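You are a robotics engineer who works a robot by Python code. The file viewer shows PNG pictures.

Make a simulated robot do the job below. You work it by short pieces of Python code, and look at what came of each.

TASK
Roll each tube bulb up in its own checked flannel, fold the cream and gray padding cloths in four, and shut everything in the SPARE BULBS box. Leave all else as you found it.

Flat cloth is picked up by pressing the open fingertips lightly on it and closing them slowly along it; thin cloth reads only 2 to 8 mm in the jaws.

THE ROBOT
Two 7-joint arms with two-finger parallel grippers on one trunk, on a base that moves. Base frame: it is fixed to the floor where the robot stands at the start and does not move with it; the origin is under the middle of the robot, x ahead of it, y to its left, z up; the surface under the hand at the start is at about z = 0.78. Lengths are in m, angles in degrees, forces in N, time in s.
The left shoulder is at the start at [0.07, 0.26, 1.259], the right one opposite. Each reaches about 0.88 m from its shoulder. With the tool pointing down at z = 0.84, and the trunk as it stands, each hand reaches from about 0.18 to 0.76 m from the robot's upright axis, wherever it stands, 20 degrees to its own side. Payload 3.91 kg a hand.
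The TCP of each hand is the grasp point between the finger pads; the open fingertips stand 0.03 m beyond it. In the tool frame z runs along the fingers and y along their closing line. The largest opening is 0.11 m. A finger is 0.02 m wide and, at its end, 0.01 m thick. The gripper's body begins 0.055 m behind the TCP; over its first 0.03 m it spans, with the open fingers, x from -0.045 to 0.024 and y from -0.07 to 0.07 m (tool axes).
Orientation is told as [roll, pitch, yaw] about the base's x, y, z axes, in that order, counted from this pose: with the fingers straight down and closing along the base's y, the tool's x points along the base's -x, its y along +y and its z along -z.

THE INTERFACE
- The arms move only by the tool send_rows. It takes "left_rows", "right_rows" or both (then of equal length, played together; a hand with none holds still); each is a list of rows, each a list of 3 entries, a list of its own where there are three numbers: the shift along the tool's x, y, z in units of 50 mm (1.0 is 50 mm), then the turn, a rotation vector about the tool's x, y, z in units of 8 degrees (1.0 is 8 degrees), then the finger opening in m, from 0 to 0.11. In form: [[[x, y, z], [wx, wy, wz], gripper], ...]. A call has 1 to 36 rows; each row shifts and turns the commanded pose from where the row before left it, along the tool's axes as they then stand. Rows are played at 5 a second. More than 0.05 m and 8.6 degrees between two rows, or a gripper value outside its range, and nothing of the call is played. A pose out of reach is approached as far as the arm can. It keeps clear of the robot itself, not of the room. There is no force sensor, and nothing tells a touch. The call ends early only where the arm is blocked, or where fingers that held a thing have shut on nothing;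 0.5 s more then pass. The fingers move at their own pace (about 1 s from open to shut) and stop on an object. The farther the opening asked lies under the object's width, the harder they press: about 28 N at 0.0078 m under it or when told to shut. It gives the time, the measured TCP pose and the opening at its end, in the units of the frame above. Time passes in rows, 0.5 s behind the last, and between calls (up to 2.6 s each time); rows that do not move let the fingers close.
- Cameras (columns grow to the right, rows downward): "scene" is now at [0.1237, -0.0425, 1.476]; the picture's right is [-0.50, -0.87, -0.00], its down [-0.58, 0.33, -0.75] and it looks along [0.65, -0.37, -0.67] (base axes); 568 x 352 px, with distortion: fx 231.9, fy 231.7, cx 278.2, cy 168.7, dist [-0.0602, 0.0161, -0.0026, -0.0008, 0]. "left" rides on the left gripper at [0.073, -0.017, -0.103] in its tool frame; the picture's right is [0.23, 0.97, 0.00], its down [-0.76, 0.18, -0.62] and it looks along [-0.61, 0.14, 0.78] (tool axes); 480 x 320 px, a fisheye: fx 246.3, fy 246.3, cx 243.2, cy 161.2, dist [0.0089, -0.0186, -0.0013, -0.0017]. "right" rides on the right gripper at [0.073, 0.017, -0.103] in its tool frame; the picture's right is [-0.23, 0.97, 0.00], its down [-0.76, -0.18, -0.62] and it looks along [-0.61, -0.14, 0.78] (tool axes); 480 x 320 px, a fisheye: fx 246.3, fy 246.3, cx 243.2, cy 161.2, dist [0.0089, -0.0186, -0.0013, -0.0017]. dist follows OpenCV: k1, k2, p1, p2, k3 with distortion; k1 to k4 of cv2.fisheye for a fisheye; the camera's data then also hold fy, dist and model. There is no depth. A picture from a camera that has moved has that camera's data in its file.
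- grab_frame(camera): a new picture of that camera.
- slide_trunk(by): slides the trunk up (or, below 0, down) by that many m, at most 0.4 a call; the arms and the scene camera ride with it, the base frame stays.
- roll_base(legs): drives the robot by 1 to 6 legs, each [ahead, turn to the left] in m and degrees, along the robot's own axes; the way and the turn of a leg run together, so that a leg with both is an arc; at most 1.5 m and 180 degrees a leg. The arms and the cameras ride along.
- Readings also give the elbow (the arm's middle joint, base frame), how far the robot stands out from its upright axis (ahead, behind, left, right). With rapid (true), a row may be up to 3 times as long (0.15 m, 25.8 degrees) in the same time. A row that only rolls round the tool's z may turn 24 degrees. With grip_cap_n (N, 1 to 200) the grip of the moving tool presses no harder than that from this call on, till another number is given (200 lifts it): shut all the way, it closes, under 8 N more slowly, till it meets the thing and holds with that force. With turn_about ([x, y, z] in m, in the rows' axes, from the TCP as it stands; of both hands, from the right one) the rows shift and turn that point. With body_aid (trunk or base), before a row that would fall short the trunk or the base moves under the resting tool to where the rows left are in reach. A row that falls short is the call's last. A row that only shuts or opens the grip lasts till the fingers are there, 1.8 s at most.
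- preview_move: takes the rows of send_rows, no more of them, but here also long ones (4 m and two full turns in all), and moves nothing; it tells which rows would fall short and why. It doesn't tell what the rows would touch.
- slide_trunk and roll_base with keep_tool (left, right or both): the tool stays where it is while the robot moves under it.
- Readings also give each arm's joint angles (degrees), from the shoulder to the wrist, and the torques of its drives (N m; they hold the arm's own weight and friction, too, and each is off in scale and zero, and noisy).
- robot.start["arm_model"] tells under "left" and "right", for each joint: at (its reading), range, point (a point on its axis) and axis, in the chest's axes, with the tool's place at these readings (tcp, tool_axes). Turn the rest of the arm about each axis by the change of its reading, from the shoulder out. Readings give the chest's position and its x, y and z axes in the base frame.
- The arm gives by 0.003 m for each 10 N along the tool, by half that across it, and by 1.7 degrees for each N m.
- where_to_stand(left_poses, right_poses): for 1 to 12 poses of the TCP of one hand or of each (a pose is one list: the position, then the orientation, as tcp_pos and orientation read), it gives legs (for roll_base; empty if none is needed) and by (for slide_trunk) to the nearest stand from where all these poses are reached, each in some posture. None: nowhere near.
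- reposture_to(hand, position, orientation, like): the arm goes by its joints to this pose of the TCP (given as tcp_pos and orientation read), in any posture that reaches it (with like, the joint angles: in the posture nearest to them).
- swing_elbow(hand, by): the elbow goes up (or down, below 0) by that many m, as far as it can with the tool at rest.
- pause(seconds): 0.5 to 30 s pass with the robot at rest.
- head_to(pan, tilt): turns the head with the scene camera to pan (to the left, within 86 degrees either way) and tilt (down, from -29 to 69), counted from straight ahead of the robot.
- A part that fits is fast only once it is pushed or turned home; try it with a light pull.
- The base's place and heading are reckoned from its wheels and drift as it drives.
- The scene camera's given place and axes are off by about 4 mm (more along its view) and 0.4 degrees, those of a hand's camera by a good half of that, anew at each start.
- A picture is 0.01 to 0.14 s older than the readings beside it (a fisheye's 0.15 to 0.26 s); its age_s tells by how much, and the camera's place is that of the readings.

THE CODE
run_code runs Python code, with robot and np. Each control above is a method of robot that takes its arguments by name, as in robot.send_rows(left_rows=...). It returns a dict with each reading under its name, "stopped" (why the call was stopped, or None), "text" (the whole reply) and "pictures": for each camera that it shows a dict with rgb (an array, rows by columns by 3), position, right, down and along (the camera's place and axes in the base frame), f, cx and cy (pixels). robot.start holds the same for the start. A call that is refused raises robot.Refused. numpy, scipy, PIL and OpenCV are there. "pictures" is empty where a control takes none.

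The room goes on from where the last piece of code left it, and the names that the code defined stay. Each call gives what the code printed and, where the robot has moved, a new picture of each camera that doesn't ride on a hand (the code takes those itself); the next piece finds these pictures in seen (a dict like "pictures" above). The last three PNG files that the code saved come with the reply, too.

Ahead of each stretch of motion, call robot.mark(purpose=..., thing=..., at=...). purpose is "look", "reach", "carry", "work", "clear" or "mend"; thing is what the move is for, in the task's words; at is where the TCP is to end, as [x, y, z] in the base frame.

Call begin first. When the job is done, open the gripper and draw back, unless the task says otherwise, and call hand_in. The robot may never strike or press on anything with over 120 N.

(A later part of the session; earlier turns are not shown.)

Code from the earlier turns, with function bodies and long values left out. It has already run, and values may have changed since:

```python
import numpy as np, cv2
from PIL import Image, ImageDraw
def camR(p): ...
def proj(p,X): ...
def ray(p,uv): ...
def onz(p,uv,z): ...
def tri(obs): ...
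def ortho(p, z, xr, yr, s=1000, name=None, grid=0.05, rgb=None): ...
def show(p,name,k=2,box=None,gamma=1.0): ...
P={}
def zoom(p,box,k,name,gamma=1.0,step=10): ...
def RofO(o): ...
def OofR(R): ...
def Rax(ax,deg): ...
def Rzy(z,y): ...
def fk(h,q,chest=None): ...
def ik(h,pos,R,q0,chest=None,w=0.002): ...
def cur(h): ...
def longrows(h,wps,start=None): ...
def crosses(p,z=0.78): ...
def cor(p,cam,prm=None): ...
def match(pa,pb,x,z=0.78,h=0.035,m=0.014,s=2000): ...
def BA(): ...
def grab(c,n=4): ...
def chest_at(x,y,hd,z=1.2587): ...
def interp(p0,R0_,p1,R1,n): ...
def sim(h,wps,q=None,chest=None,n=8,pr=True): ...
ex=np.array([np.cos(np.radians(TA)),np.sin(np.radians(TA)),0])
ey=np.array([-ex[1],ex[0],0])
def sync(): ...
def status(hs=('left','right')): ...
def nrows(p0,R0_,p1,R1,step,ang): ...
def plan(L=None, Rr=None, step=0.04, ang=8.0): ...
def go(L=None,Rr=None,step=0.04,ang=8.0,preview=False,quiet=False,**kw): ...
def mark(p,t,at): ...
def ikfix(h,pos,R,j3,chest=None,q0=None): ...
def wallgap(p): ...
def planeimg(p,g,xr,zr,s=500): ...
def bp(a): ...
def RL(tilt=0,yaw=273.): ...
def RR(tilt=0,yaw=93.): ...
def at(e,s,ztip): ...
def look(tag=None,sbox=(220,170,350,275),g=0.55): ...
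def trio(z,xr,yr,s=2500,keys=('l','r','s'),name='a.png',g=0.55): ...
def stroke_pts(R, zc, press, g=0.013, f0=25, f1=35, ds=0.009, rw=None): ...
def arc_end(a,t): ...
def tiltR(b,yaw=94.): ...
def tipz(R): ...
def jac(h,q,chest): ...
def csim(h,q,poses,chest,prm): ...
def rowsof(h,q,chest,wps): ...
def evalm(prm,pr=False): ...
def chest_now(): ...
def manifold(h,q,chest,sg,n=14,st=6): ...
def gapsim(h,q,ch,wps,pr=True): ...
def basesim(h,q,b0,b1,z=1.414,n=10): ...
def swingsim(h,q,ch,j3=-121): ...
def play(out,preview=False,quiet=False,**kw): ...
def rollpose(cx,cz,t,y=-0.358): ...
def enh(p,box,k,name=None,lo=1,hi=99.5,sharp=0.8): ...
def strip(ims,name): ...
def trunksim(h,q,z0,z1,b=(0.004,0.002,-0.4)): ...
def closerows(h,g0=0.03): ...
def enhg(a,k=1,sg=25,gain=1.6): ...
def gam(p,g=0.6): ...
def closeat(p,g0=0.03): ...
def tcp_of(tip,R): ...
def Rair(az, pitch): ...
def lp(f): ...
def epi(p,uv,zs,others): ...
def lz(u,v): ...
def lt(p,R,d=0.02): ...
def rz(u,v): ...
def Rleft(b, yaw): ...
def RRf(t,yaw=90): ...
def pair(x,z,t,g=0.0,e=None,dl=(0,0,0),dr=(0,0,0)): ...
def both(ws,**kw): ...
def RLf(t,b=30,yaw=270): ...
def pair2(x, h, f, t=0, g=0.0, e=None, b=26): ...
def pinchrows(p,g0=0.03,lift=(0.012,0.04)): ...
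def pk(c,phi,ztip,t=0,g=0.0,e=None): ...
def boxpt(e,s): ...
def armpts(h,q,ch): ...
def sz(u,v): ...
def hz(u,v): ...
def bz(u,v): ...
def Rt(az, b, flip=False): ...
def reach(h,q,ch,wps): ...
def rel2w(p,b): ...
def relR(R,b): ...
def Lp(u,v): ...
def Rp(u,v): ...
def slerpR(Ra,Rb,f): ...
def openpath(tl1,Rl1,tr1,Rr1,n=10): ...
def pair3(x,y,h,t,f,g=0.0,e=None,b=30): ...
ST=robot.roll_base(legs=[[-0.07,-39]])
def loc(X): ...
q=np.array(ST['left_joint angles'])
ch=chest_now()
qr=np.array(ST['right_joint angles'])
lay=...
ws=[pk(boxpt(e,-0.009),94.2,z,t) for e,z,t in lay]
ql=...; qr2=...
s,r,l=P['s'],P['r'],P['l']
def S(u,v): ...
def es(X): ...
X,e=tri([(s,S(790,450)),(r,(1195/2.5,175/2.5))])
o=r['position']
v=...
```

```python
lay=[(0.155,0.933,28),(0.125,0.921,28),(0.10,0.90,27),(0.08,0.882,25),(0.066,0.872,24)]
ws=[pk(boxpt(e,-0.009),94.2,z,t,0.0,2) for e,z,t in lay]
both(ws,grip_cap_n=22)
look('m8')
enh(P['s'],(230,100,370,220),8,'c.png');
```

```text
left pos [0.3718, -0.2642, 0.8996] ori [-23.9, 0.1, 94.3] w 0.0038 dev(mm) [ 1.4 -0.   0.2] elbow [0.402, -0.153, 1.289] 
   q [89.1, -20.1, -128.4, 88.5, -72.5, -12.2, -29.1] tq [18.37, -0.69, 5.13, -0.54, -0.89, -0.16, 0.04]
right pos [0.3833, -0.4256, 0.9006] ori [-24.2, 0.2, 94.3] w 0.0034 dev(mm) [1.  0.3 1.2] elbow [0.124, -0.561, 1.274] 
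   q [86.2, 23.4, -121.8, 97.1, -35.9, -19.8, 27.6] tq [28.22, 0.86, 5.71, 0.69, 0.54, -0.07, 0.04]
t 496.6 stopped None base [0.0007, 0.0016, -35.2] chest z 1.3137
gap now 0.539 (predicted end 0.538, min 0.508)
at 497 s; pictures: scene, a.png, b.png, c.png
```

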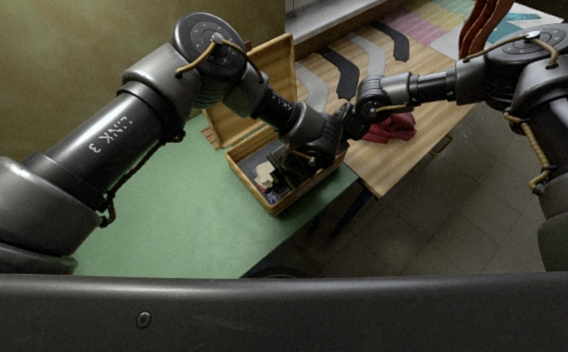

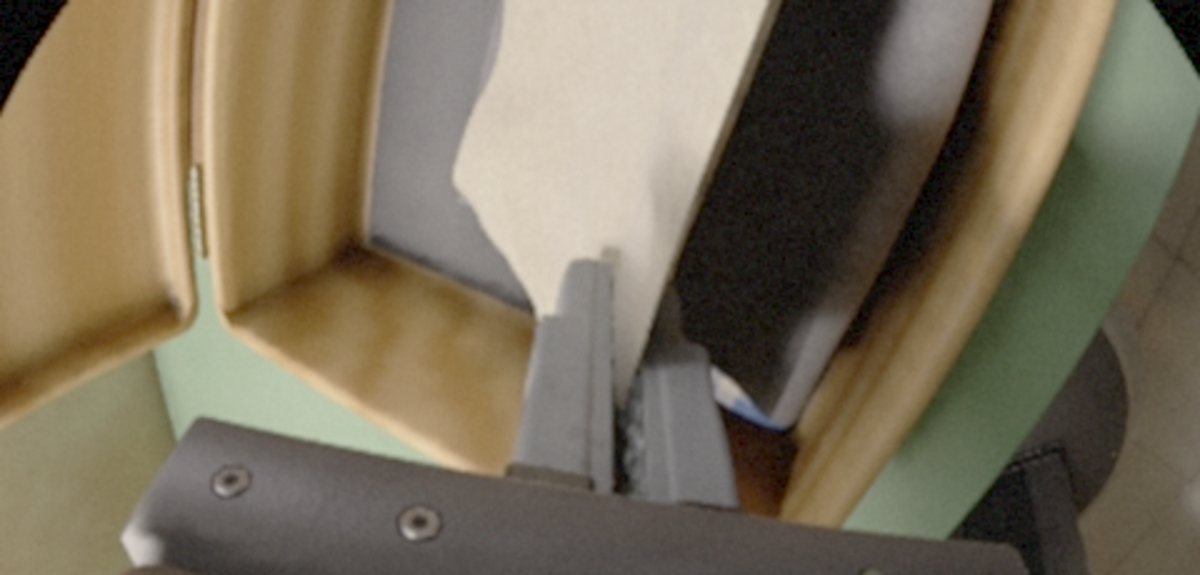

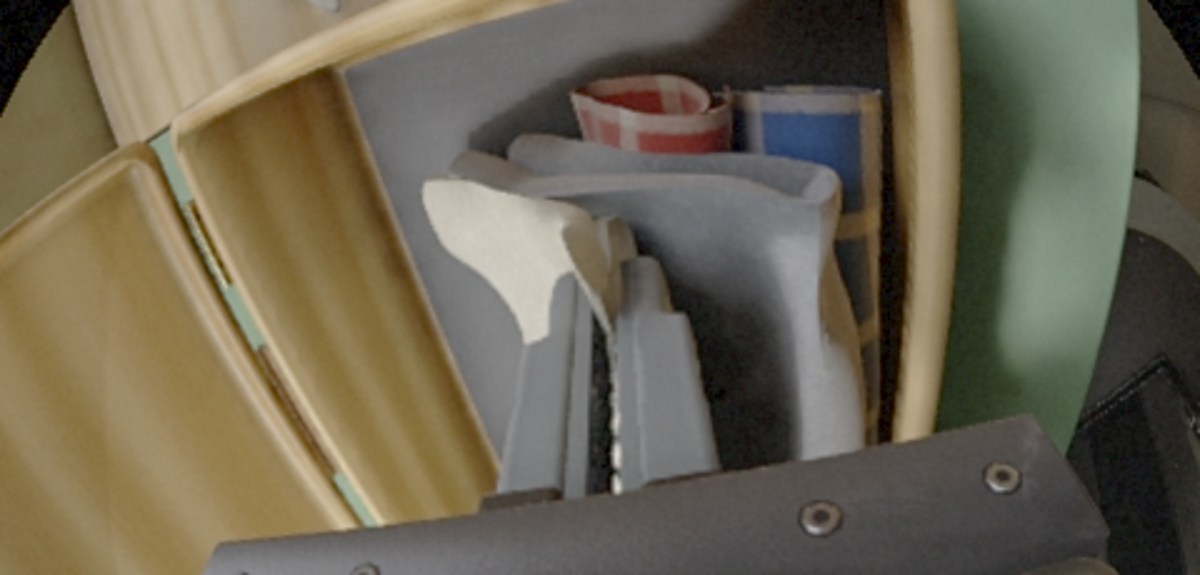

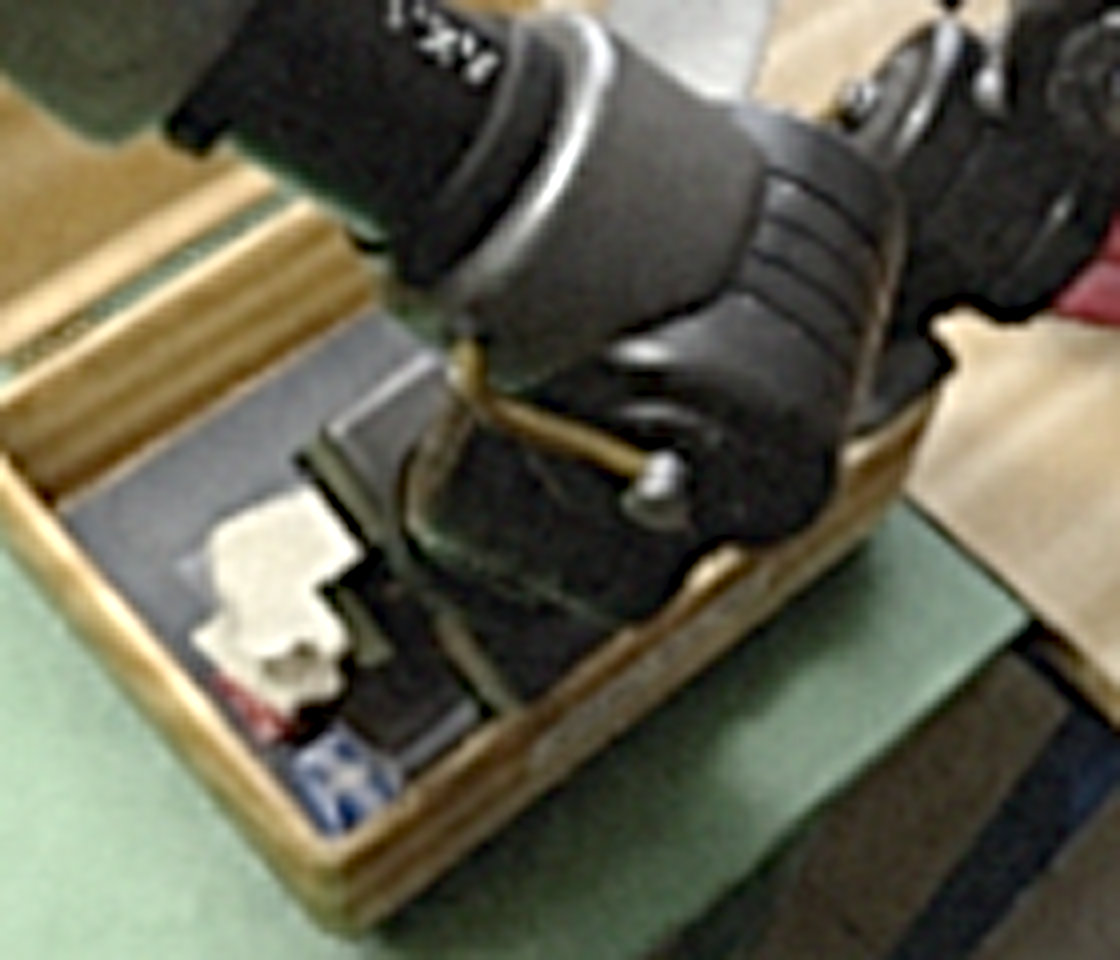

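```python
ws=[pk(boxpt(0.066,-0.009),94.2,0.872,24,0.026,1),pk(boxpt(0.056,-0.009),94.2,0.885,21,0.026,2),pk(boxpt(0.036,-0.009),94.2,0.912,14,0.026,2),pk(boxpt(0.035,-0.009),94.2,0.96,8,0.026,2)]
Ra=RofO([0,0,105]); Rb=Rax(ey,-12)@RofO([0,0,94.2])
ws.append(((np.array([0.36,-0.10,1.06]),Ra,0.03,4),(np.array([0.39,-0.40,1.11]),Rb,0.03,4)))
both(ws,preview=True)
mark('clear','cream padding cloth',ws[-1][1][0])
both(ws[:1],quiet=True); both(ws[1:],quiet=True)
look('m9')
enh(P['s'],(170,20,370,230),5,'c.png');
show(P['r'],'b.png',gamma=0.6,box=(0,0,480,260),k=2.5)
```

```text
11 rows: every row is in reach
at 501 s; pictures: scene, a.png, c.png, b.png
```

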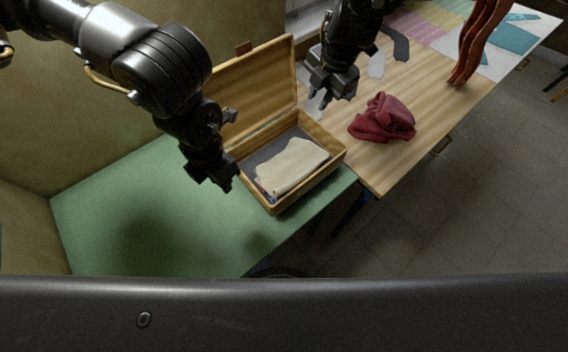

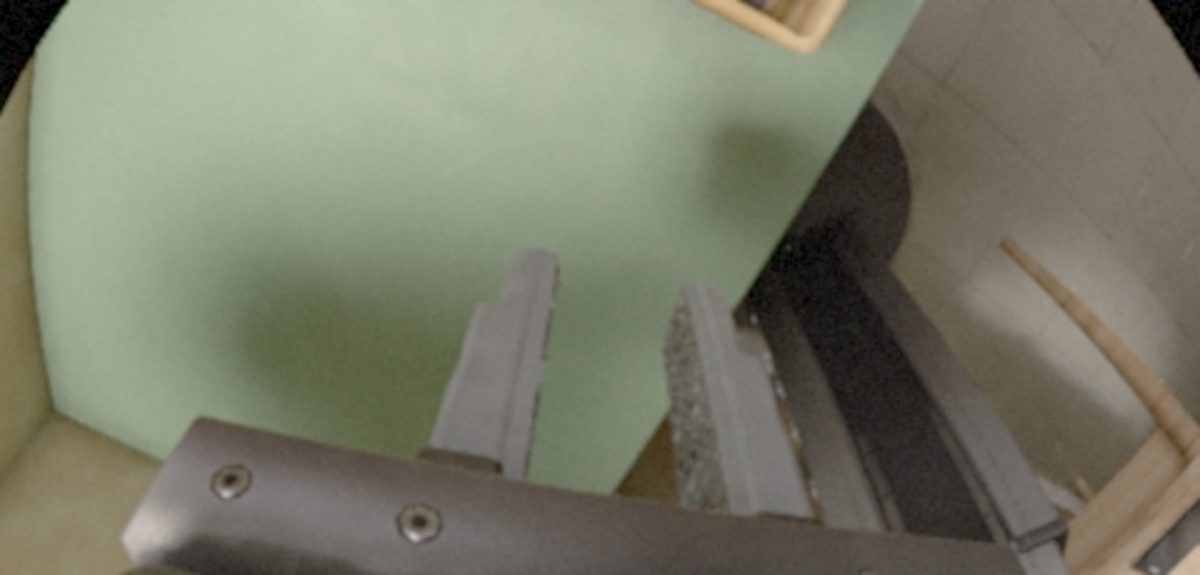

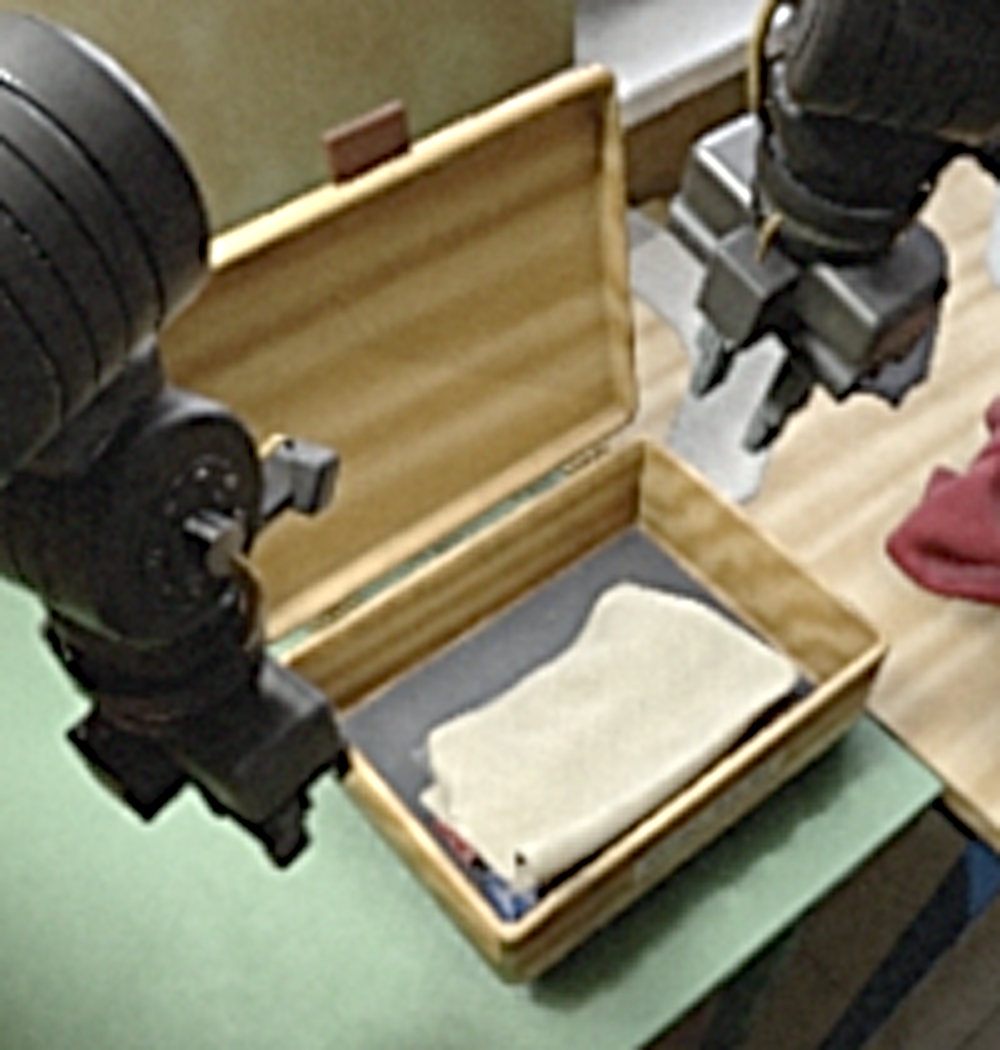

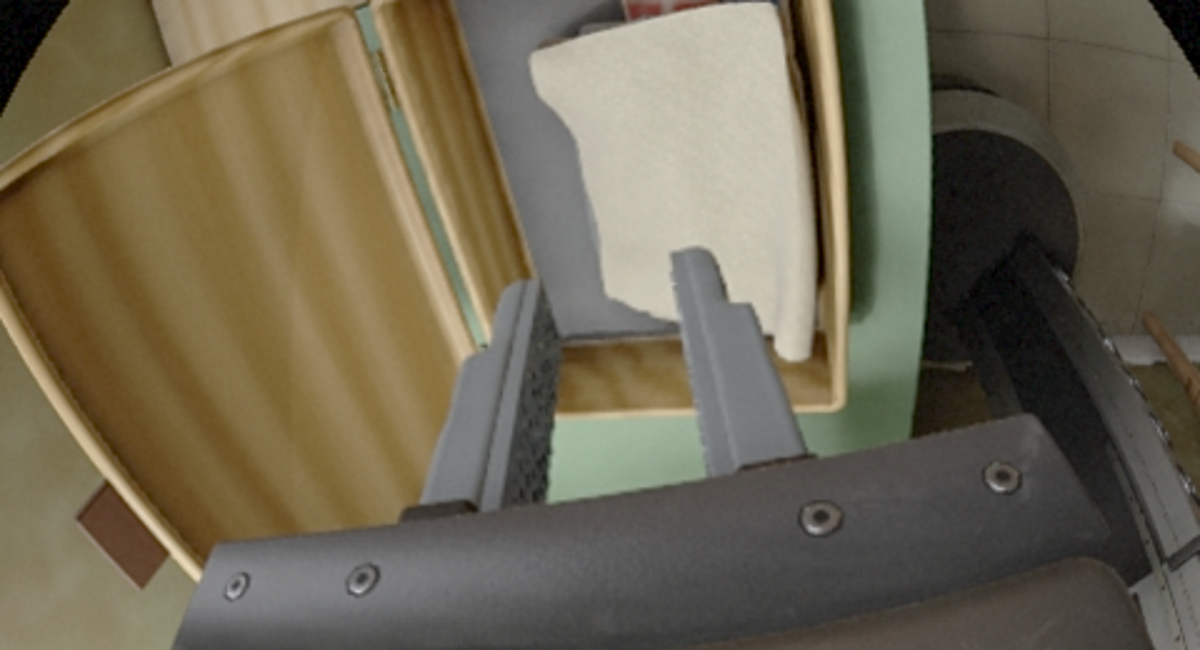

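```python
P['s']=grab('scene',10); P['r']=grab('right',8); s,r=P['s'],P['r']
enh(s,(240,120,350,220),10,'c.png',lo=0.5,hi=99.9)
enh(r,(190,0,350,175),6,'b.png',lo=0.5,hi=99.9)
a=enh(s,(225,28,305,88),12); b=enh(r,(10,170,110,250),9)
Image.fromarray(np.hstack([a,b])).save('a.png')
```

```text
at 501 s; pictures: c.png, b.png, a.png
```

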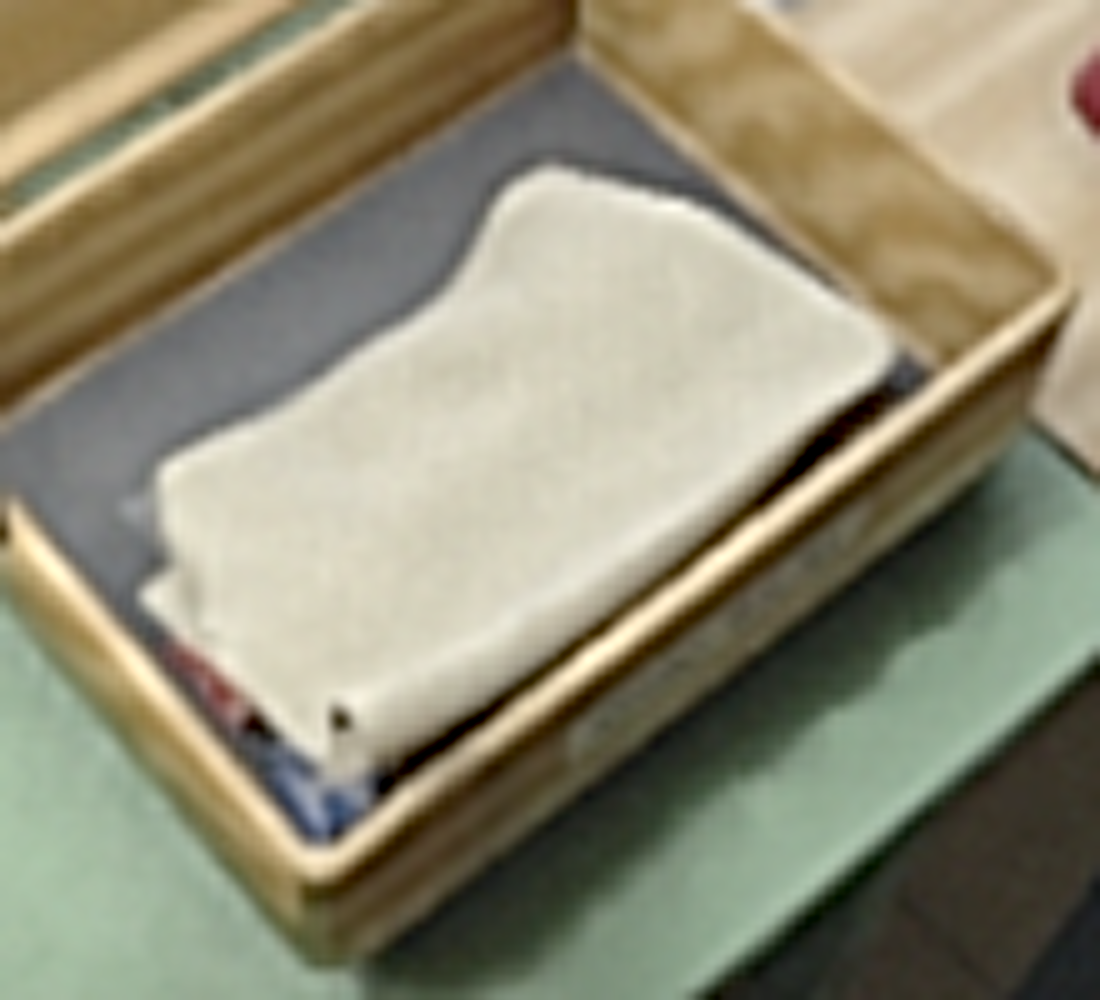

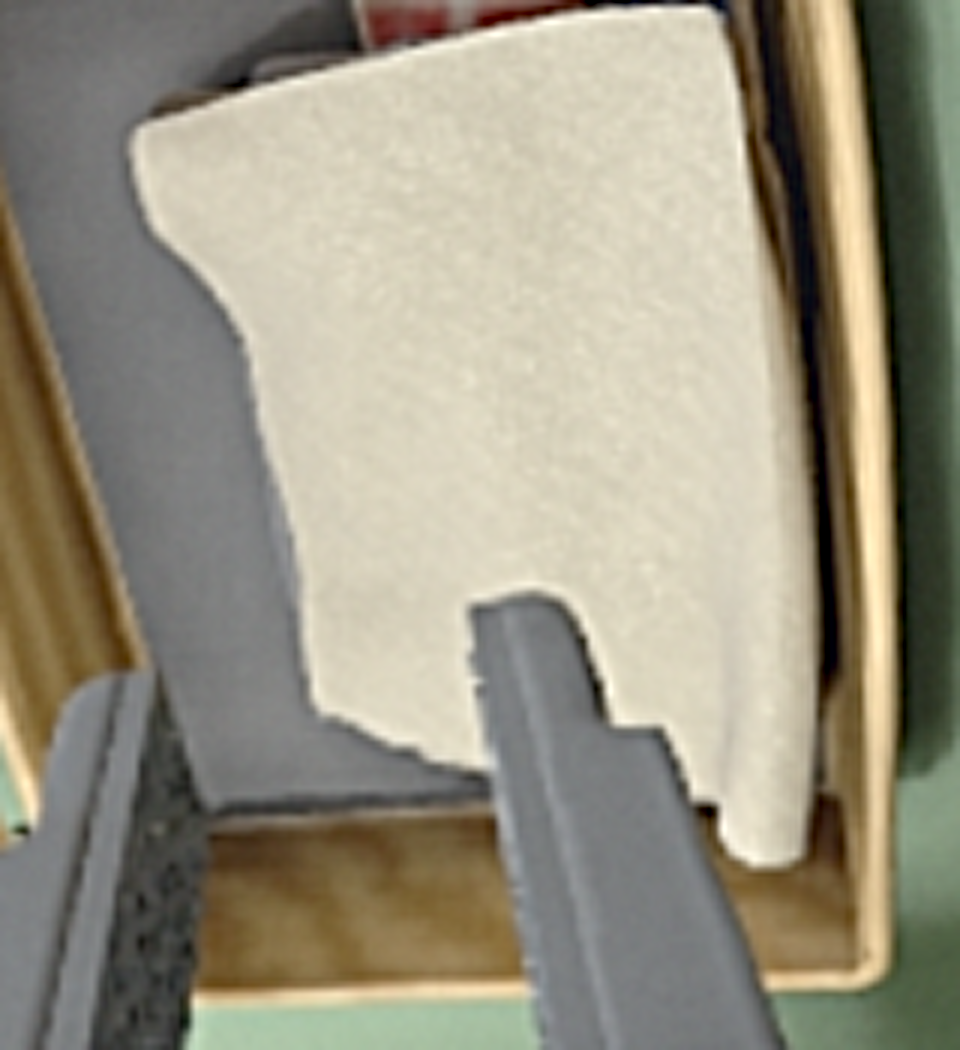

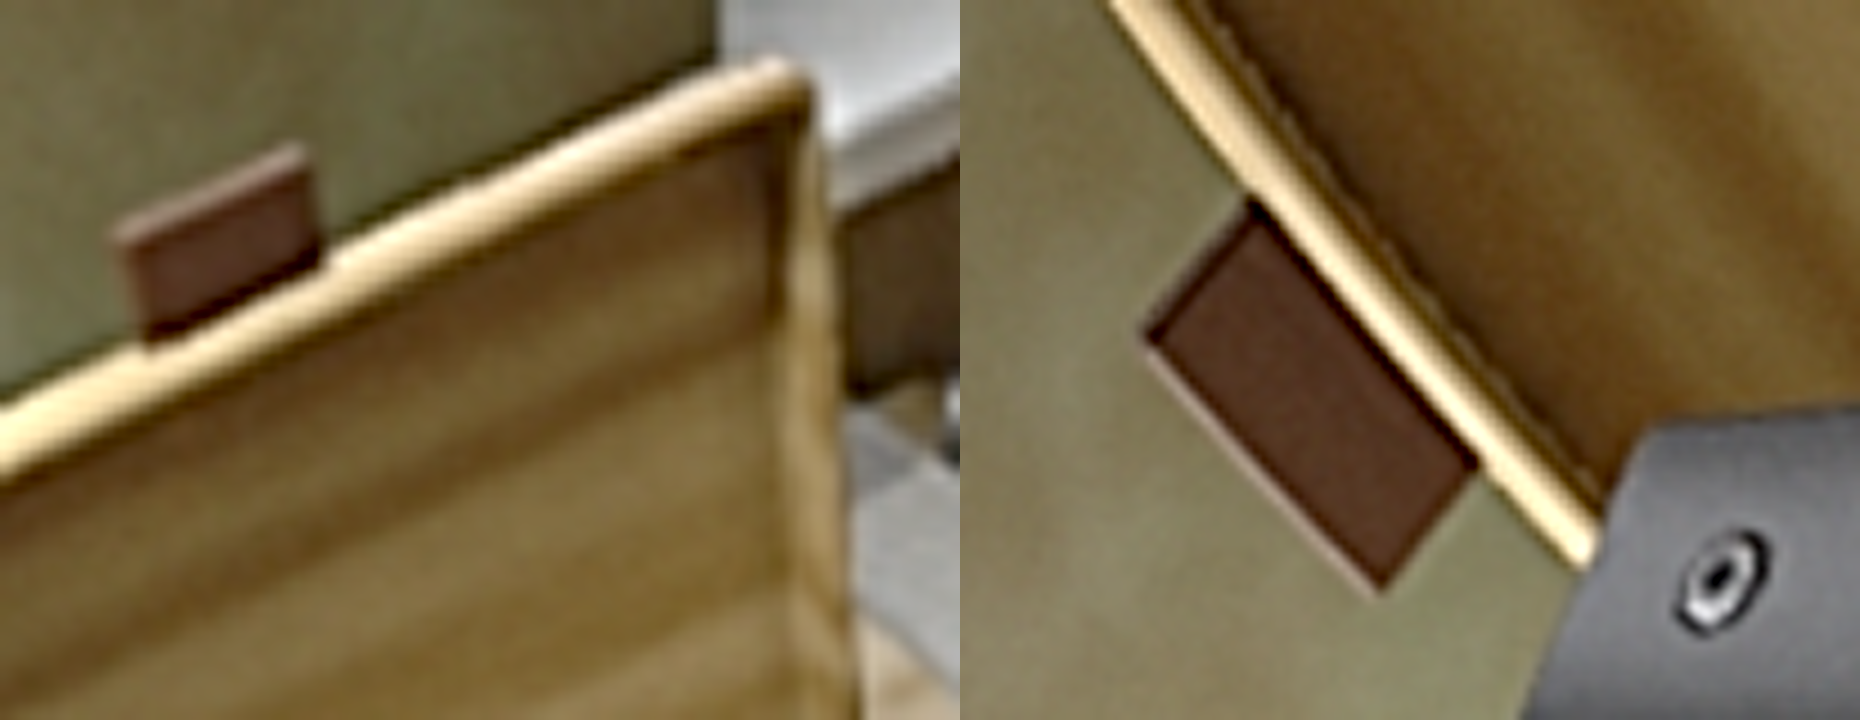

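```python
def S(u,v): return (240+u/10-.5,120+v/10-.5)
def Rp(u,v): return (190+u/6-.5,v/6-.5)
for nm,a,b in [('rear right',S(545,168),Rp(135,135)),('front right',S(893,345),Rp(718,12)),('front left',S(340,712),Rp(765,866)),('rear left',S(160,468),Rp(318,712))]:
    X,e=tri([(s,a),(r,b)]); print(nm,es(X),e)
def S2(u,v): return (225+u/12-.5,28+v/12-.5)
def R2(u,v): return (10+(u-960)/9-.5,170+v/9-.5)
for nm,a,b in [('tab top right',S2(308,160),R2(1150,342)),('tab top left',S2(127,250),R2(1382,594)),('tab base right',S2(325,264),R2(1262,205)),('tab base left',S2(150,352),R2(1480,466))]:
    X,e=tri([(s,a),(r,b)]); print(nm,X.round(4),es(X),e)
r7=P['rm7']; l7=P['lm7']; l8=P['lm8']; r8=P['rm8']; r6=P['rm6']
X,e=tri([(r7,(510/2.5-.5,76/2.5-.5)),(r8,(190/2.5-.5,203/2.5-.5)),(r6,(121/2.5-.5,22/2.5-.5))]); print('right hinge outer',es(X),e)
X,e=tri([(r7,(540/2.5-.5,181/2.5-.5)),(r8,(228/2.5-.5,286/2.5-.5)),(r6,(143/2.5-.5,74/2.5-.5))]); print('right hinge inner',es(X),e)
X,e=tri([(l7,(543/2.5-.5,199/2.5-.5)),(l8,(195/2.5-.5,166/2.5-.5)),(r6,(270/2.5-.5,316/2.5-.5))]); print('left hinge inner',es(X),e)
X,e=tri([(l7,(525/2.5-.5,292/2.5-.5)),(l8,(200/2.5-.5,256/2.5-.5)),(r6,(298/2.5-.5,363/2.5-.5))]); print('left hinge outer',es(X),e)
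X,e=tri([(s,S(315,885)),(r,Rp(885,985))]); print('front left rim corner',es(X),e)
status()
```

```text
rear right [ 0.173 -0.101  0.81 ] [0.0021, 0.0021]
front right [ 0.017 -0.111  0.864] [0.0022, 0.0022]
front left [0.028 0.114 0.873] [0.0022, 0.0022]
rear left [0.163 0.087 0.812] [0.0002, 0.0002]
tab top right [ 0.62  -0.352  1.148] [ 0.297 -0.034  1.148] [0.0001, 0.0001]
tab top left [ 0.617 -0.304  1.147] [0.296 0.014 1.147] [0.0007, 0.0007]
tab base right [ 0.618 -0.352  1.124] [ 0.294 -0.034  1.124] [0.0, 0.0]
tab base left [ 0.614 -0.304  1.125] [0.294 0.014 1.125] [0.0005, 0.0005]
right hinge outer [ 0.238 -0.142  0.876] [0.0011, 0.0029, 0.0037]
right hinge inner [ 0.237 -0.102  0.877] [0.001, 0.0019, 0.0024]
left hinge inner [0.244 0.082 0.875] [0.002, 0.0014, 0.0031]
left hinge outer [0.243 0.12  0.877] [0.0022, 0.0015, 0.0031]
front left rim corner [-0.008  0.155  0.876] [0.0001, 0.0001]
left pos [0.3617, -0.0976, 1.0595] ori [0.2, -0.1, 105.1] w 0.0288 dev(mm) [ 1.7  2.4 -0.5] elbow [0.545, 0.024, 1.407] 
   q [106.0, 15.8, -107.9, 137.5, -69.5, 0.9, -10.0] tq [17.36, -0.15, 6.55, -0.56, 0.0, -0.13, 0.09]
right pos [0.3918, -0.3968, 1.1102] ori [-12.1, 0.0, 94.2] w 0.0293 dev(mm) [1.8 3.2 0.2] elbow [0.143, -0.524, 1.432] 
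   q [110.4, 17.3, -111.4, 101.6, -62.5, 7.6, 45.4] tq [29.92, 1.2, 6.36, -1.55, 0.14, -0.02, 0.03]
t 501.5 stopped None base [0.0007, 0.0016, -35.2] chest z 1.3138
at 501 s; pictures: none, as the robot has not moved
```

```python
HE,HZ=0.2405,0.876
def lidpose(th,al,mu,mn,g,e=None,sv=-0.010):
    t=np.radians(th); u=np.array([-np.cos(t),np.sin(t)]); n=np.array([np.sin(t),np.cos(t)])
    m=np.array([HE,HZ])+mu*u+mn*n; xy=boxpt(m[0],sv)
    R=Rax(ey,-(90-(th+al)))@RofO([0,0,94.2])
    w=(tcp_of((xy[0],xy[1],m[1]),R),R,g)
    return w+(e,) if e else w
def far(al,g,depth=0.014,gap=0.0):
    a=np.radians(al); z=np.array([-np.cos(a),-np.sin(a)]); c=np.array([-np.sin(a),np.cos(a)])
    return np.array([0.277,0.014])+depth*z+gap*c-g/2*c
def near(al,g,depth=0.014,gap=0.0):
    a=np.radians(al); z=np.array([-np.cos(a),-np.sin(a)]); c=np.array([-np.sin(a),np.cos(a)])
    return np.array([0.277,0.008])+depth*z-gap*c+g/2*c
for al,g in [(-24,0.044),(-10,0.03),(0,0.02)]: print(al,far(al,g).round(4))
for al,g in [(0,0.02),(12,0.02),(25,0.022)]: print(al,near(al,g).round(4))
q=np.array(ST['left_joint angles']); ch=chest_now(); qr=np.array(ST['right_joint angles'])
Ra_=Rax(ey,-14)@RofO([0,0,94.2])
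app=[(np.array([0.49,-0.355,1.205]),Ra_,0.04),lidpose(100,-24,*far(-24,0.044,-0.028,0.008),0.044),lidpose(100,-24,*far(-24,0.044,0.014,0.007),0.044)]
arc=[lidpose(96,-16,*far(-16,0.04),0.04),lidpose(93,-8,*far(-8,0.032),0.032),lidpose(90,-3,0.262,0.011,0.02),lidpose(75,4,0.262,0.011,0.02),lidpose(60,9,0.262,0.012,0.02),lidpose(45,14,0.262,0.012,0.02),lidpose(30,18,0.262,0.012,0.021),lidpose(15,22,0.262,0.012,0.022),lidpose(0,25,0.262,0.011,0.022)]
q2=qr
for w in app+arc: print(w[0].round(3),end=''); q2=reach('right',q2,ch,[w[:2]])
go(None,app+arc,preview=True)
```

```text
-24 [ 0.255 -0.   ]
-10 [0.261 0.002]
0 [0.263 0.004]
0 [0.263 0.018]
12 [0.261 0.015]
25 [0.26  0.012]
[ 0.49  -0.355  1.205]  [ 119.    1. -114.   77.  -62.   25.   41.] err 0.000 elbow [ 0.193 -0.43   1.488] wrist [ 0.444 -0.358  1.389]
[ 0.597 -0.33   1.199]  [ 113.  -22. -139.   32.  -53.   54.   34.] err 0.016 elbow [ 0.266 -0.306  1.424] wrist [ 0.548 -0.349  1.386]
[ 0.606 -0.329  1.158]  [ 109.  -22. -142.   32.  -46.   52.   39.] err 0.024 elbow [ 0.272 -0.311  1.4  ] wrist [ 0.556 -0.356  1.346]
[ 0.583 -0.331  1.162]  [ 111.  -22. -140.   37.  -50.   53.   37.] err 0.008 elbow [ 0.269 -0.308  1.415] wrist [ 0.549 -0.342  1.351]
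[ 0.574 -0.332  1.166]  [ 112.  -22. -146.   34.  -46.   63.   41.] err 0.018 elbow [ 0.268 -0.311  1.416] wrist [ 0.552 -0.361  1.364]
[ 0.572 -0.332  1.168]  [ 112.  -22. -146.   34.  -40.   68.   45.] err 0.018 elbow [ 0.267 -0.31   1.418] wrist [ 0.557 -0.357  1.372]
[ 0.5   -0.337  1.161]  [ 118.   -5. -123.   75.  -53.   28.   46.] err 0.000 elbow [ 0.215 -0.401  1.477] wrist [ 0.464 -0.34   1.348]
[ 0.432 -0.342  1.137]  [ 118.   10. -118.  104.  -49.    4.   56.] err 0.000 elbow [ 0.162 -0.479  1.477] wrist [ 0.364 -0.347  1.314]
[ 0.371 -0.346  1.095]  [ 113.   19. -120.  123.  -44.  -20.   58.] err 0.000 elbow [ 0.128 -0.53   1.444] wrist [ 0.273 -0.354  1.258]
[ 0.322 -0.35   1.04 ]  [  99.   30. -122.  133.  -34.  -46.   43.] err 0.000 elbow [ 0.088 -0.582  1.352] wrist [ 0.195 -0.359  1.181]
[ 0.289 -0.352  0.973]  [  63.   47. -110.  132.    8.  -53.  -20.] err 0.000 elbow [-0.041 -0.601  1.178] wrist [ 0.138 -0.364  1.088]
[ 0.274 -0.354  0.9  ]  [  40.   46. -107.  119.   38.  -31.  -50.] err 0.000 elbow [-0.096 -0.559  1.093] wrist [ 0.102 -0.366  0.98 ]
24 rows: right hand would fall short: row 7, 11 (row 7: the arm would meet the robot's body; short by 0.009 m and 0.0 degrees; another posture of the arm reaches the last pose; with body_aid the robot looks for a place from which the rows are in reach)
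at 501 s; pictures: scene
```

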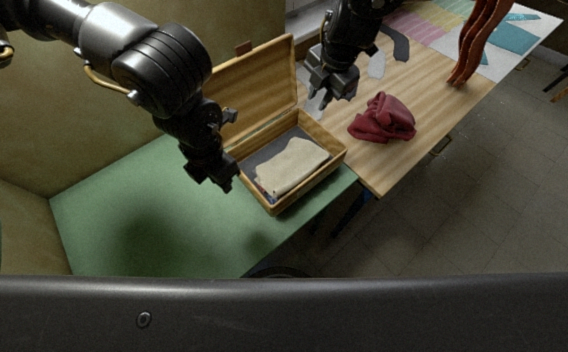

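```python
Ra_=Rax(ey,-8)@RofO([0,0,94.2])
app=[(np.array([0.52,-0.30,1.215]),Ra_,0.03),lidpose(100,-12,0.30,0.004,0.03),lidpose(100,-12,0.263,0.008,0.026)]
arc=[lidpose(90,-3,0.262,0.011,0.02),lidpose(75,4,0.262,0.011,0.02),lidpose(60,9,0.262,0.012,0.02),lidpose(45,14,0.262,0.012,0.02),lidpose(30,18,0.262,0.012,0.021),lidpose(15,22,0.262,0.012,0.022),lidpose(0,25,0.262,0.011,0.022)]
for hd in (-20,-14,-8):
    ch2=chest_at(ch[0][0],ch[0][1],hd,ch[0][2]); q2=qr
    T,A2,ps=fk('left',q,ch2); print('heading',hd,'left tcp',T.round(3),'elbow gap',round(wallgap(ps[3]),3),'right tcp',fk('right',qr,ch2)[0].round(3))
    for w in app+arc: q2=reach('right',q2,ch2,[w[:2]])
```

```text
heading -20 left tcp [0.375 0.002 1.06 ] elbow gap 0.225 right tcp [ 0.483 -0.278  1.11 ]
  [ 123.   11. -117.   85.  -67.   28.   51.] err 0.000 elbow [ 0.268 -0.417  1.506] wrist [ 0.494 -0.302  1.403]
  [ 114.  -13. -146.   36.  -60.   65.   31.] err 0.026 elbow [ 0.336 -0.291  1.438] wrist [ 0.612 -0.316  1.392]
  [ 111.  -10. -144.   40.  -61.   56.   32.] err 0.000 elbow [ 0.339 -0.307  1.424] wrist [ 0.608 -0.329  1.353]
  [ 116.    2. -128.   62.  -66.   38.   37.] err 0.000 elbow [ 0.311 -0.373  1.461] wrist [ 0.562 -0.332  1.358]
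  [ 120.   18. -120.   96.  -61.   17.   53.] err 0.000 elbow [ 0.253 -0.466  1.482] wrist [ 0.464 -0.34   1.348]
  [ 120.   30. -119.  120.  -56.   -3.   64.] err 0.000 elbow [ 0.207 -0.524  1.472] wrist [ 0.364 -0.347  1.314]
  [ 115.   37. -122.  138.  -55.  -28.   69.] err 0.000 elbow [ 0.184 -0.563  1.431] wrist [ 0.273 -0.354  1.258]
  [  97.   48. -121.  143.  -46.  -57.   54.] err 0.022 elbow [ 0.144 -0.607  1.329] wrist [ 0.209 -0.366  1.177]
  [ 18.  62. -72. 141.  21. -55. -46.] err 0.000 elbow [-0.063 -0.593  1.125] wrist [ 0.138 -0.364  1.088]
  [  1.  56. -69. 126.  39. -26. -62.] err 0.000 elbow [-0.111 -0.55   1.078] wrist [ 0.102 -0.366  0.98 ]
heading -14 left tcp [0.373 0.041 1.06 ] elbow gap 0.17 right tcp [ 0.51  -0.226  1.11 ]
  [ 125.   19. -119.   93.  -67.   25.   55.] err 0.000 elbow [ 0.282 -0.437  1.512] wrist [ 0.494 -0.302  1.403]
  [ 117.    0. -139.   50.  -67.   50.   31.] err 0.000 elbow [ 0.348 -0.332  1.466] wrist [ 0.611 -0.329  1.391]
  [ 114.    3. -134.   54.  -66.   43.   34.] err 0.000 elbow [ 0.351 -0.348  1.448] wrist [ 0.608 -0.329  1.353]
  [ 118.   12. -127.   73.  -66.   33.   42.] err 0.000 elbow [ 0.323 -0.403  1.473] wrist [ 0.562 -0.332  1.358]
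  [ 122.   27. -122.  103.  -61.   15.   57.] err 0.000 elbow [ 0.267 -0.483  1.486] wrist [ 0.464 -0.34   1.348]
  [ 123.   37. -122.  127.  -58.   -5.   68.] err 0.000 elbow [ 0.224 -0.536  1.471] wrist [ 0.364 -0.347  1.314]
  [ 117.   44. -124.  143.  -58.  -30.   74.] err 0.004 elbow [ 0.206 -0.569  1.429] wrist [ 0.276 -0.354  1.258]
  [  97.   56. -124.  143.  -49.  -61.   57.] err 0.057 elbow [ 0.162 -0.613  1.326] wrist [ 0.229 -0.377  1.17 ]
  [  3.  65. -64. 143.  35. -52. -58.] err 0.009 elbow [-0.052 -0.593  1.128] wrist [ 0.14  -0.366  1.083]
  [ -9.  58. -64. 128.  46. -23. -65.] err 0.000 elbow [-0.09  -0.558  1.09 ] wrist [ 0.102 -0.366  0.98 ]
heading -8 left tcp [0.367 0.08  1.06 ] elbow gap 0.117 right tcp [ 0.531 -0.171  1.11 ]
  [ 128.   27. -121.  101.  -67.   24.   59.] err 0.000 elbow [ 0.295 -0.453  1.515] wrist [ 0.494 -0.302  1.403]
  [ 120.   12. -135.   63.  -68.   42.   36.] err 0.000 elbow [ 0.358 -0.367  1.484] wrist [ 0.611 -0.329  1.391]
  [ 117.   14. -132.   66.  -66.   36.   39.] err 0.000 elbow [ 0.363 -0.381  1.464] wrist [ 0.608 -0.329  1.353]
  [ 120.   22. -128.   82.  -66.   29.   46.] err 0.000 elbow [ 0.335 -0.426  1.48 ] wrist [ 0.562 -0.332  1.358]
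  [ 125.   35. -124.  110.  -63.   13.   60.] err 0.000 elbow [ 0.281 -0.497  1.486] wrist [ 0.464 -0.34   1.348]
  [ 126.   45. -124.  132.  -61.   -7.   71.] err 0.000 elbow [ 0.239 -0.546  1.467] wrist [ 0.364 -0.347  1.314]
  [ 120.   51. -128.  143.  -61.  -32.   78.] err 0.041 elbow [ 0.224 -0.574  1.427] wrist [ 0.301 -0.363  1.26 ]
  [  97.   66. -126.  143.  -49.  -64.   55.] err 0.089 elbow [ 0.163 -0.622  1.319] wrist [ 0.243 -0.391  1.162]
  [ -2.  68. -73. 143.  57. -46. -71.] err 0.031 elbow [-0.009 -0.601  1.142] wrist [ 0.141 -0.372  1.068]
  [ -9.  61. -74. 129.  60. -19. -66.] err 0.000 elbow [-0.036 -0.575  1.106] wrist [ 0.102 -0.366  0.98 ]
at 501 s; pictures: none, as the robot has not moved
```

```python
Ra_=Rax(ey,-22)@RofO([0,0,94.2])
app=[(np.array([0.50,-0.35,1.205]),Ra_,0.044),lidpose(100,-36,*far(-36,0.044,-0.016,0.009),0.044),lidpose(100,-36,*far(-36,0.044,0.022,0.009),0.044)]
arc=[lidpose(95,-29,*far(-29,0.037,0.025),0.037),lidpose(89,-22,*far(-22,0.032,0.029,0.002),0.032),lidpose(80,-11,*far(-11,0.032,0.033,0.005),0.032),
     lidpose(70,0,0.243,0.016,0.032),lidpose(58,10,0.243,0.015,0.033),lidpose(45,20,*near(20,0.034,0.026),0.034),lidpose(32,28,*near(28,0.036,0.022),0.036),
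     lidpose(20,35,*near(35,0.04,0.019),0.04),lidpose(10,40,*near(40,0.043,0.018),0.043),lidpose(3,44,*near(44,0.046,0.017),0.046)]
q2=qr
for w in app+arc: print(w[0].round(3),end=''); q2=reach('right',q2,ch,[w[:2]])
Lw=[(np.array([0.345,-0.03,1.07]),RofO([0,0,115]),0.03),None,None]
go(Lw,app,preview=True)
go(Lw+[None]*len(arc),app+arc,preview=True)
```

```text
[ 0.5   -0.35   1.205]  [ 117.    5. -110.   83.  -58.   14.   44.] err 0.000 elbow [ 0.183 -0.453  1.478] wrist [ 0.429 -0.355  1.381]
[ 0.593 -0.33   1.182]  [ 111.   -8. -114.   58.  -53.   19.   36.] err 0.000 elbow [ 0.24  -0.387  1.436] wrist [ 0.51  -0.336  1.353]
[ 0.609 -0.329  1.148]  [ 107.  -11. -117.   51.  -51.   19.   34.] err 0.000 elbow [ 0.254 -0.372  1.408] wrist [ 0.526 -0.335  1.319]
[ 0.582 -0.331  1.148]  [ 108.   -7. -114.   60.  -54.   16.   36.] err 0.000 elbow [ 0.242 -0.395  1.419] wrist [ 0.505 -0.337  1.321]
[ 0.558 -0.333  1.149]  [ 109.   -4. -112.   68.  -56.   13.   38.] err 0.000 elbow [ 0.23  -0.415  1.427] wrist [ 0.484 -0.338  1.324]
[ 0.519 -0.336  1.144]  [ 110.    1. -111.   79.  -57.   10.   42.] err 0.000 elbow [ 0.212 -0.441  1.435] wrist [ 0.451 -0.341  1.322]
[ 0.484 -0.338  1.138]  [ 111.    5. -110.   88.  -58.    7.   46.] err 0.000 elbow [ 0.195 -0.463  1.44 ] wrist [ 0.42  -0.343  1.317]
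[ 0.436 -0.342  1.118]  [ 110.   12. -110.  103.  -56.   -1.   52.] err 0.000 elbow [ 0.169 -0.498  1.434] wrist [ 0.365 -0.347  1.294]
[ 0.387 -0.345  1.088]  [ 108.   18. -112.  116.  -54.  -12.   56.] err 0.000 elbow [ 0.145 -0.529  1.416] wrist [ 0.307 -0.351  1.261]
[ 0.344 -0.348  1.046]  [ 102.   23. -115.  125.  -51.  -28.   55.] err 0.000 elbow [ 0.123 -0.556  1.375] wrist [ 0.249 -0.355  1.21 ]
[ 0.316 -0.35   0.999]  [  92.   29. -117.  129.  -43.  -42.   45.] err 0.000 elbow [ 0.096 -0.58   1.315] wrist [ 0.207 -0.358  1.154]
[ 0.301 -0.352  0.955]  [  80.   36. -116.  128.  -27.  -51.   22.] err 0.000 elbow [ 0.047 -0.596  1.243] wrist [ 0.179 -0.361  1.101]
[ 0.295 -0.352  0.924]  [  69.   40. -115.  125.  -11.  -52.    2.] err 0.000 elbow [ 0.01  -0.596  1.194] wrist [ 0.166 -0.362  1.063]
8 rows: left hand would fall short: row 3, 4 (row 3: joint 3, 4 at its end (1 is at the shoulder); short by 0.016 m and 2.0 degrees; the last pose is in reach with the trunk moved by 0.1 m; with body_aid the robot looks for a place from which the rows are in reach)
23 rows: left hand would fall short: row 3, 4 (row 3: joint 3, 4 at its end (1 is at the shoulder); short by 0.016 m and 2.0 degrees; the last pose is in reach with the trunk moved by 0.1 m; with body_aid the robot looks for a place from which the rows are in reach)
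at 501 s; pictures: scene
```

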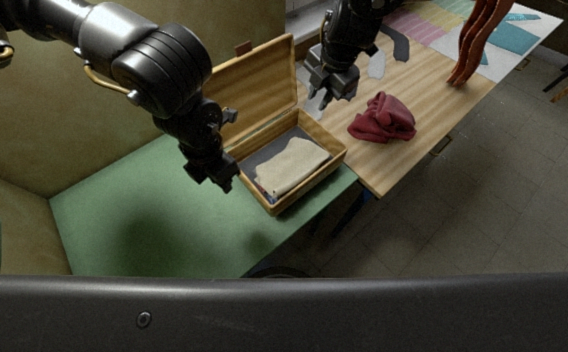

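```python
Lw=[(np.array([0.46,0.02,1.05]),RofO([0,0,115]),0.04),None]
t=robot.preview_move  # (unused handle)
go(Lw+[None]*(len(arc)+1),app+arc,preview=True)
mark('reach','tab of the SPARE BULBS box lid',app[2][0])
go(Lw,app[:2],quiet=True)
status()
look('d0')
enh(P['s'],(205,10,305,90),10,'c.png');
enh(P['r'],(150,20,330,200),5,'b.png');
```

```text
23 rows: every row is in reach
left pos [0.462, 0.0202, 1.0494] ori [0.1, 0.0, 114.9] w 0.0406 dev(mm) [ 2.   0.2 -0.6] elbow [0.578, 0.211, 1.39] 
   q [108.3, 44.6, -116.0, 140.7, -71.7, -1.5, -26.8] tq [16.57, -2.46, 6.03, -0.4, -0.06, 0.03, 0.1]
right pos [0.5942, -0.3279, 1.182] ori [-25.9, -0.1, 94.3] w 0.0444 dev(mm) [ 1.7  2.3 -0. ] elbow [0.242, -0.385, 1.429] 
   q [110.2, -8.7, -111.5, 56.0, -56.3, 17.6, 33.7] tq [34.39, 2.84, 4.73, -3.67, 0.71, -0.04, -0.04]
t 504.0 stopped None base [0.0007, 0.0016, -35.2] chest z 1.3122
at 504 s; pictures: scene, a.png, c.png, b.png
```

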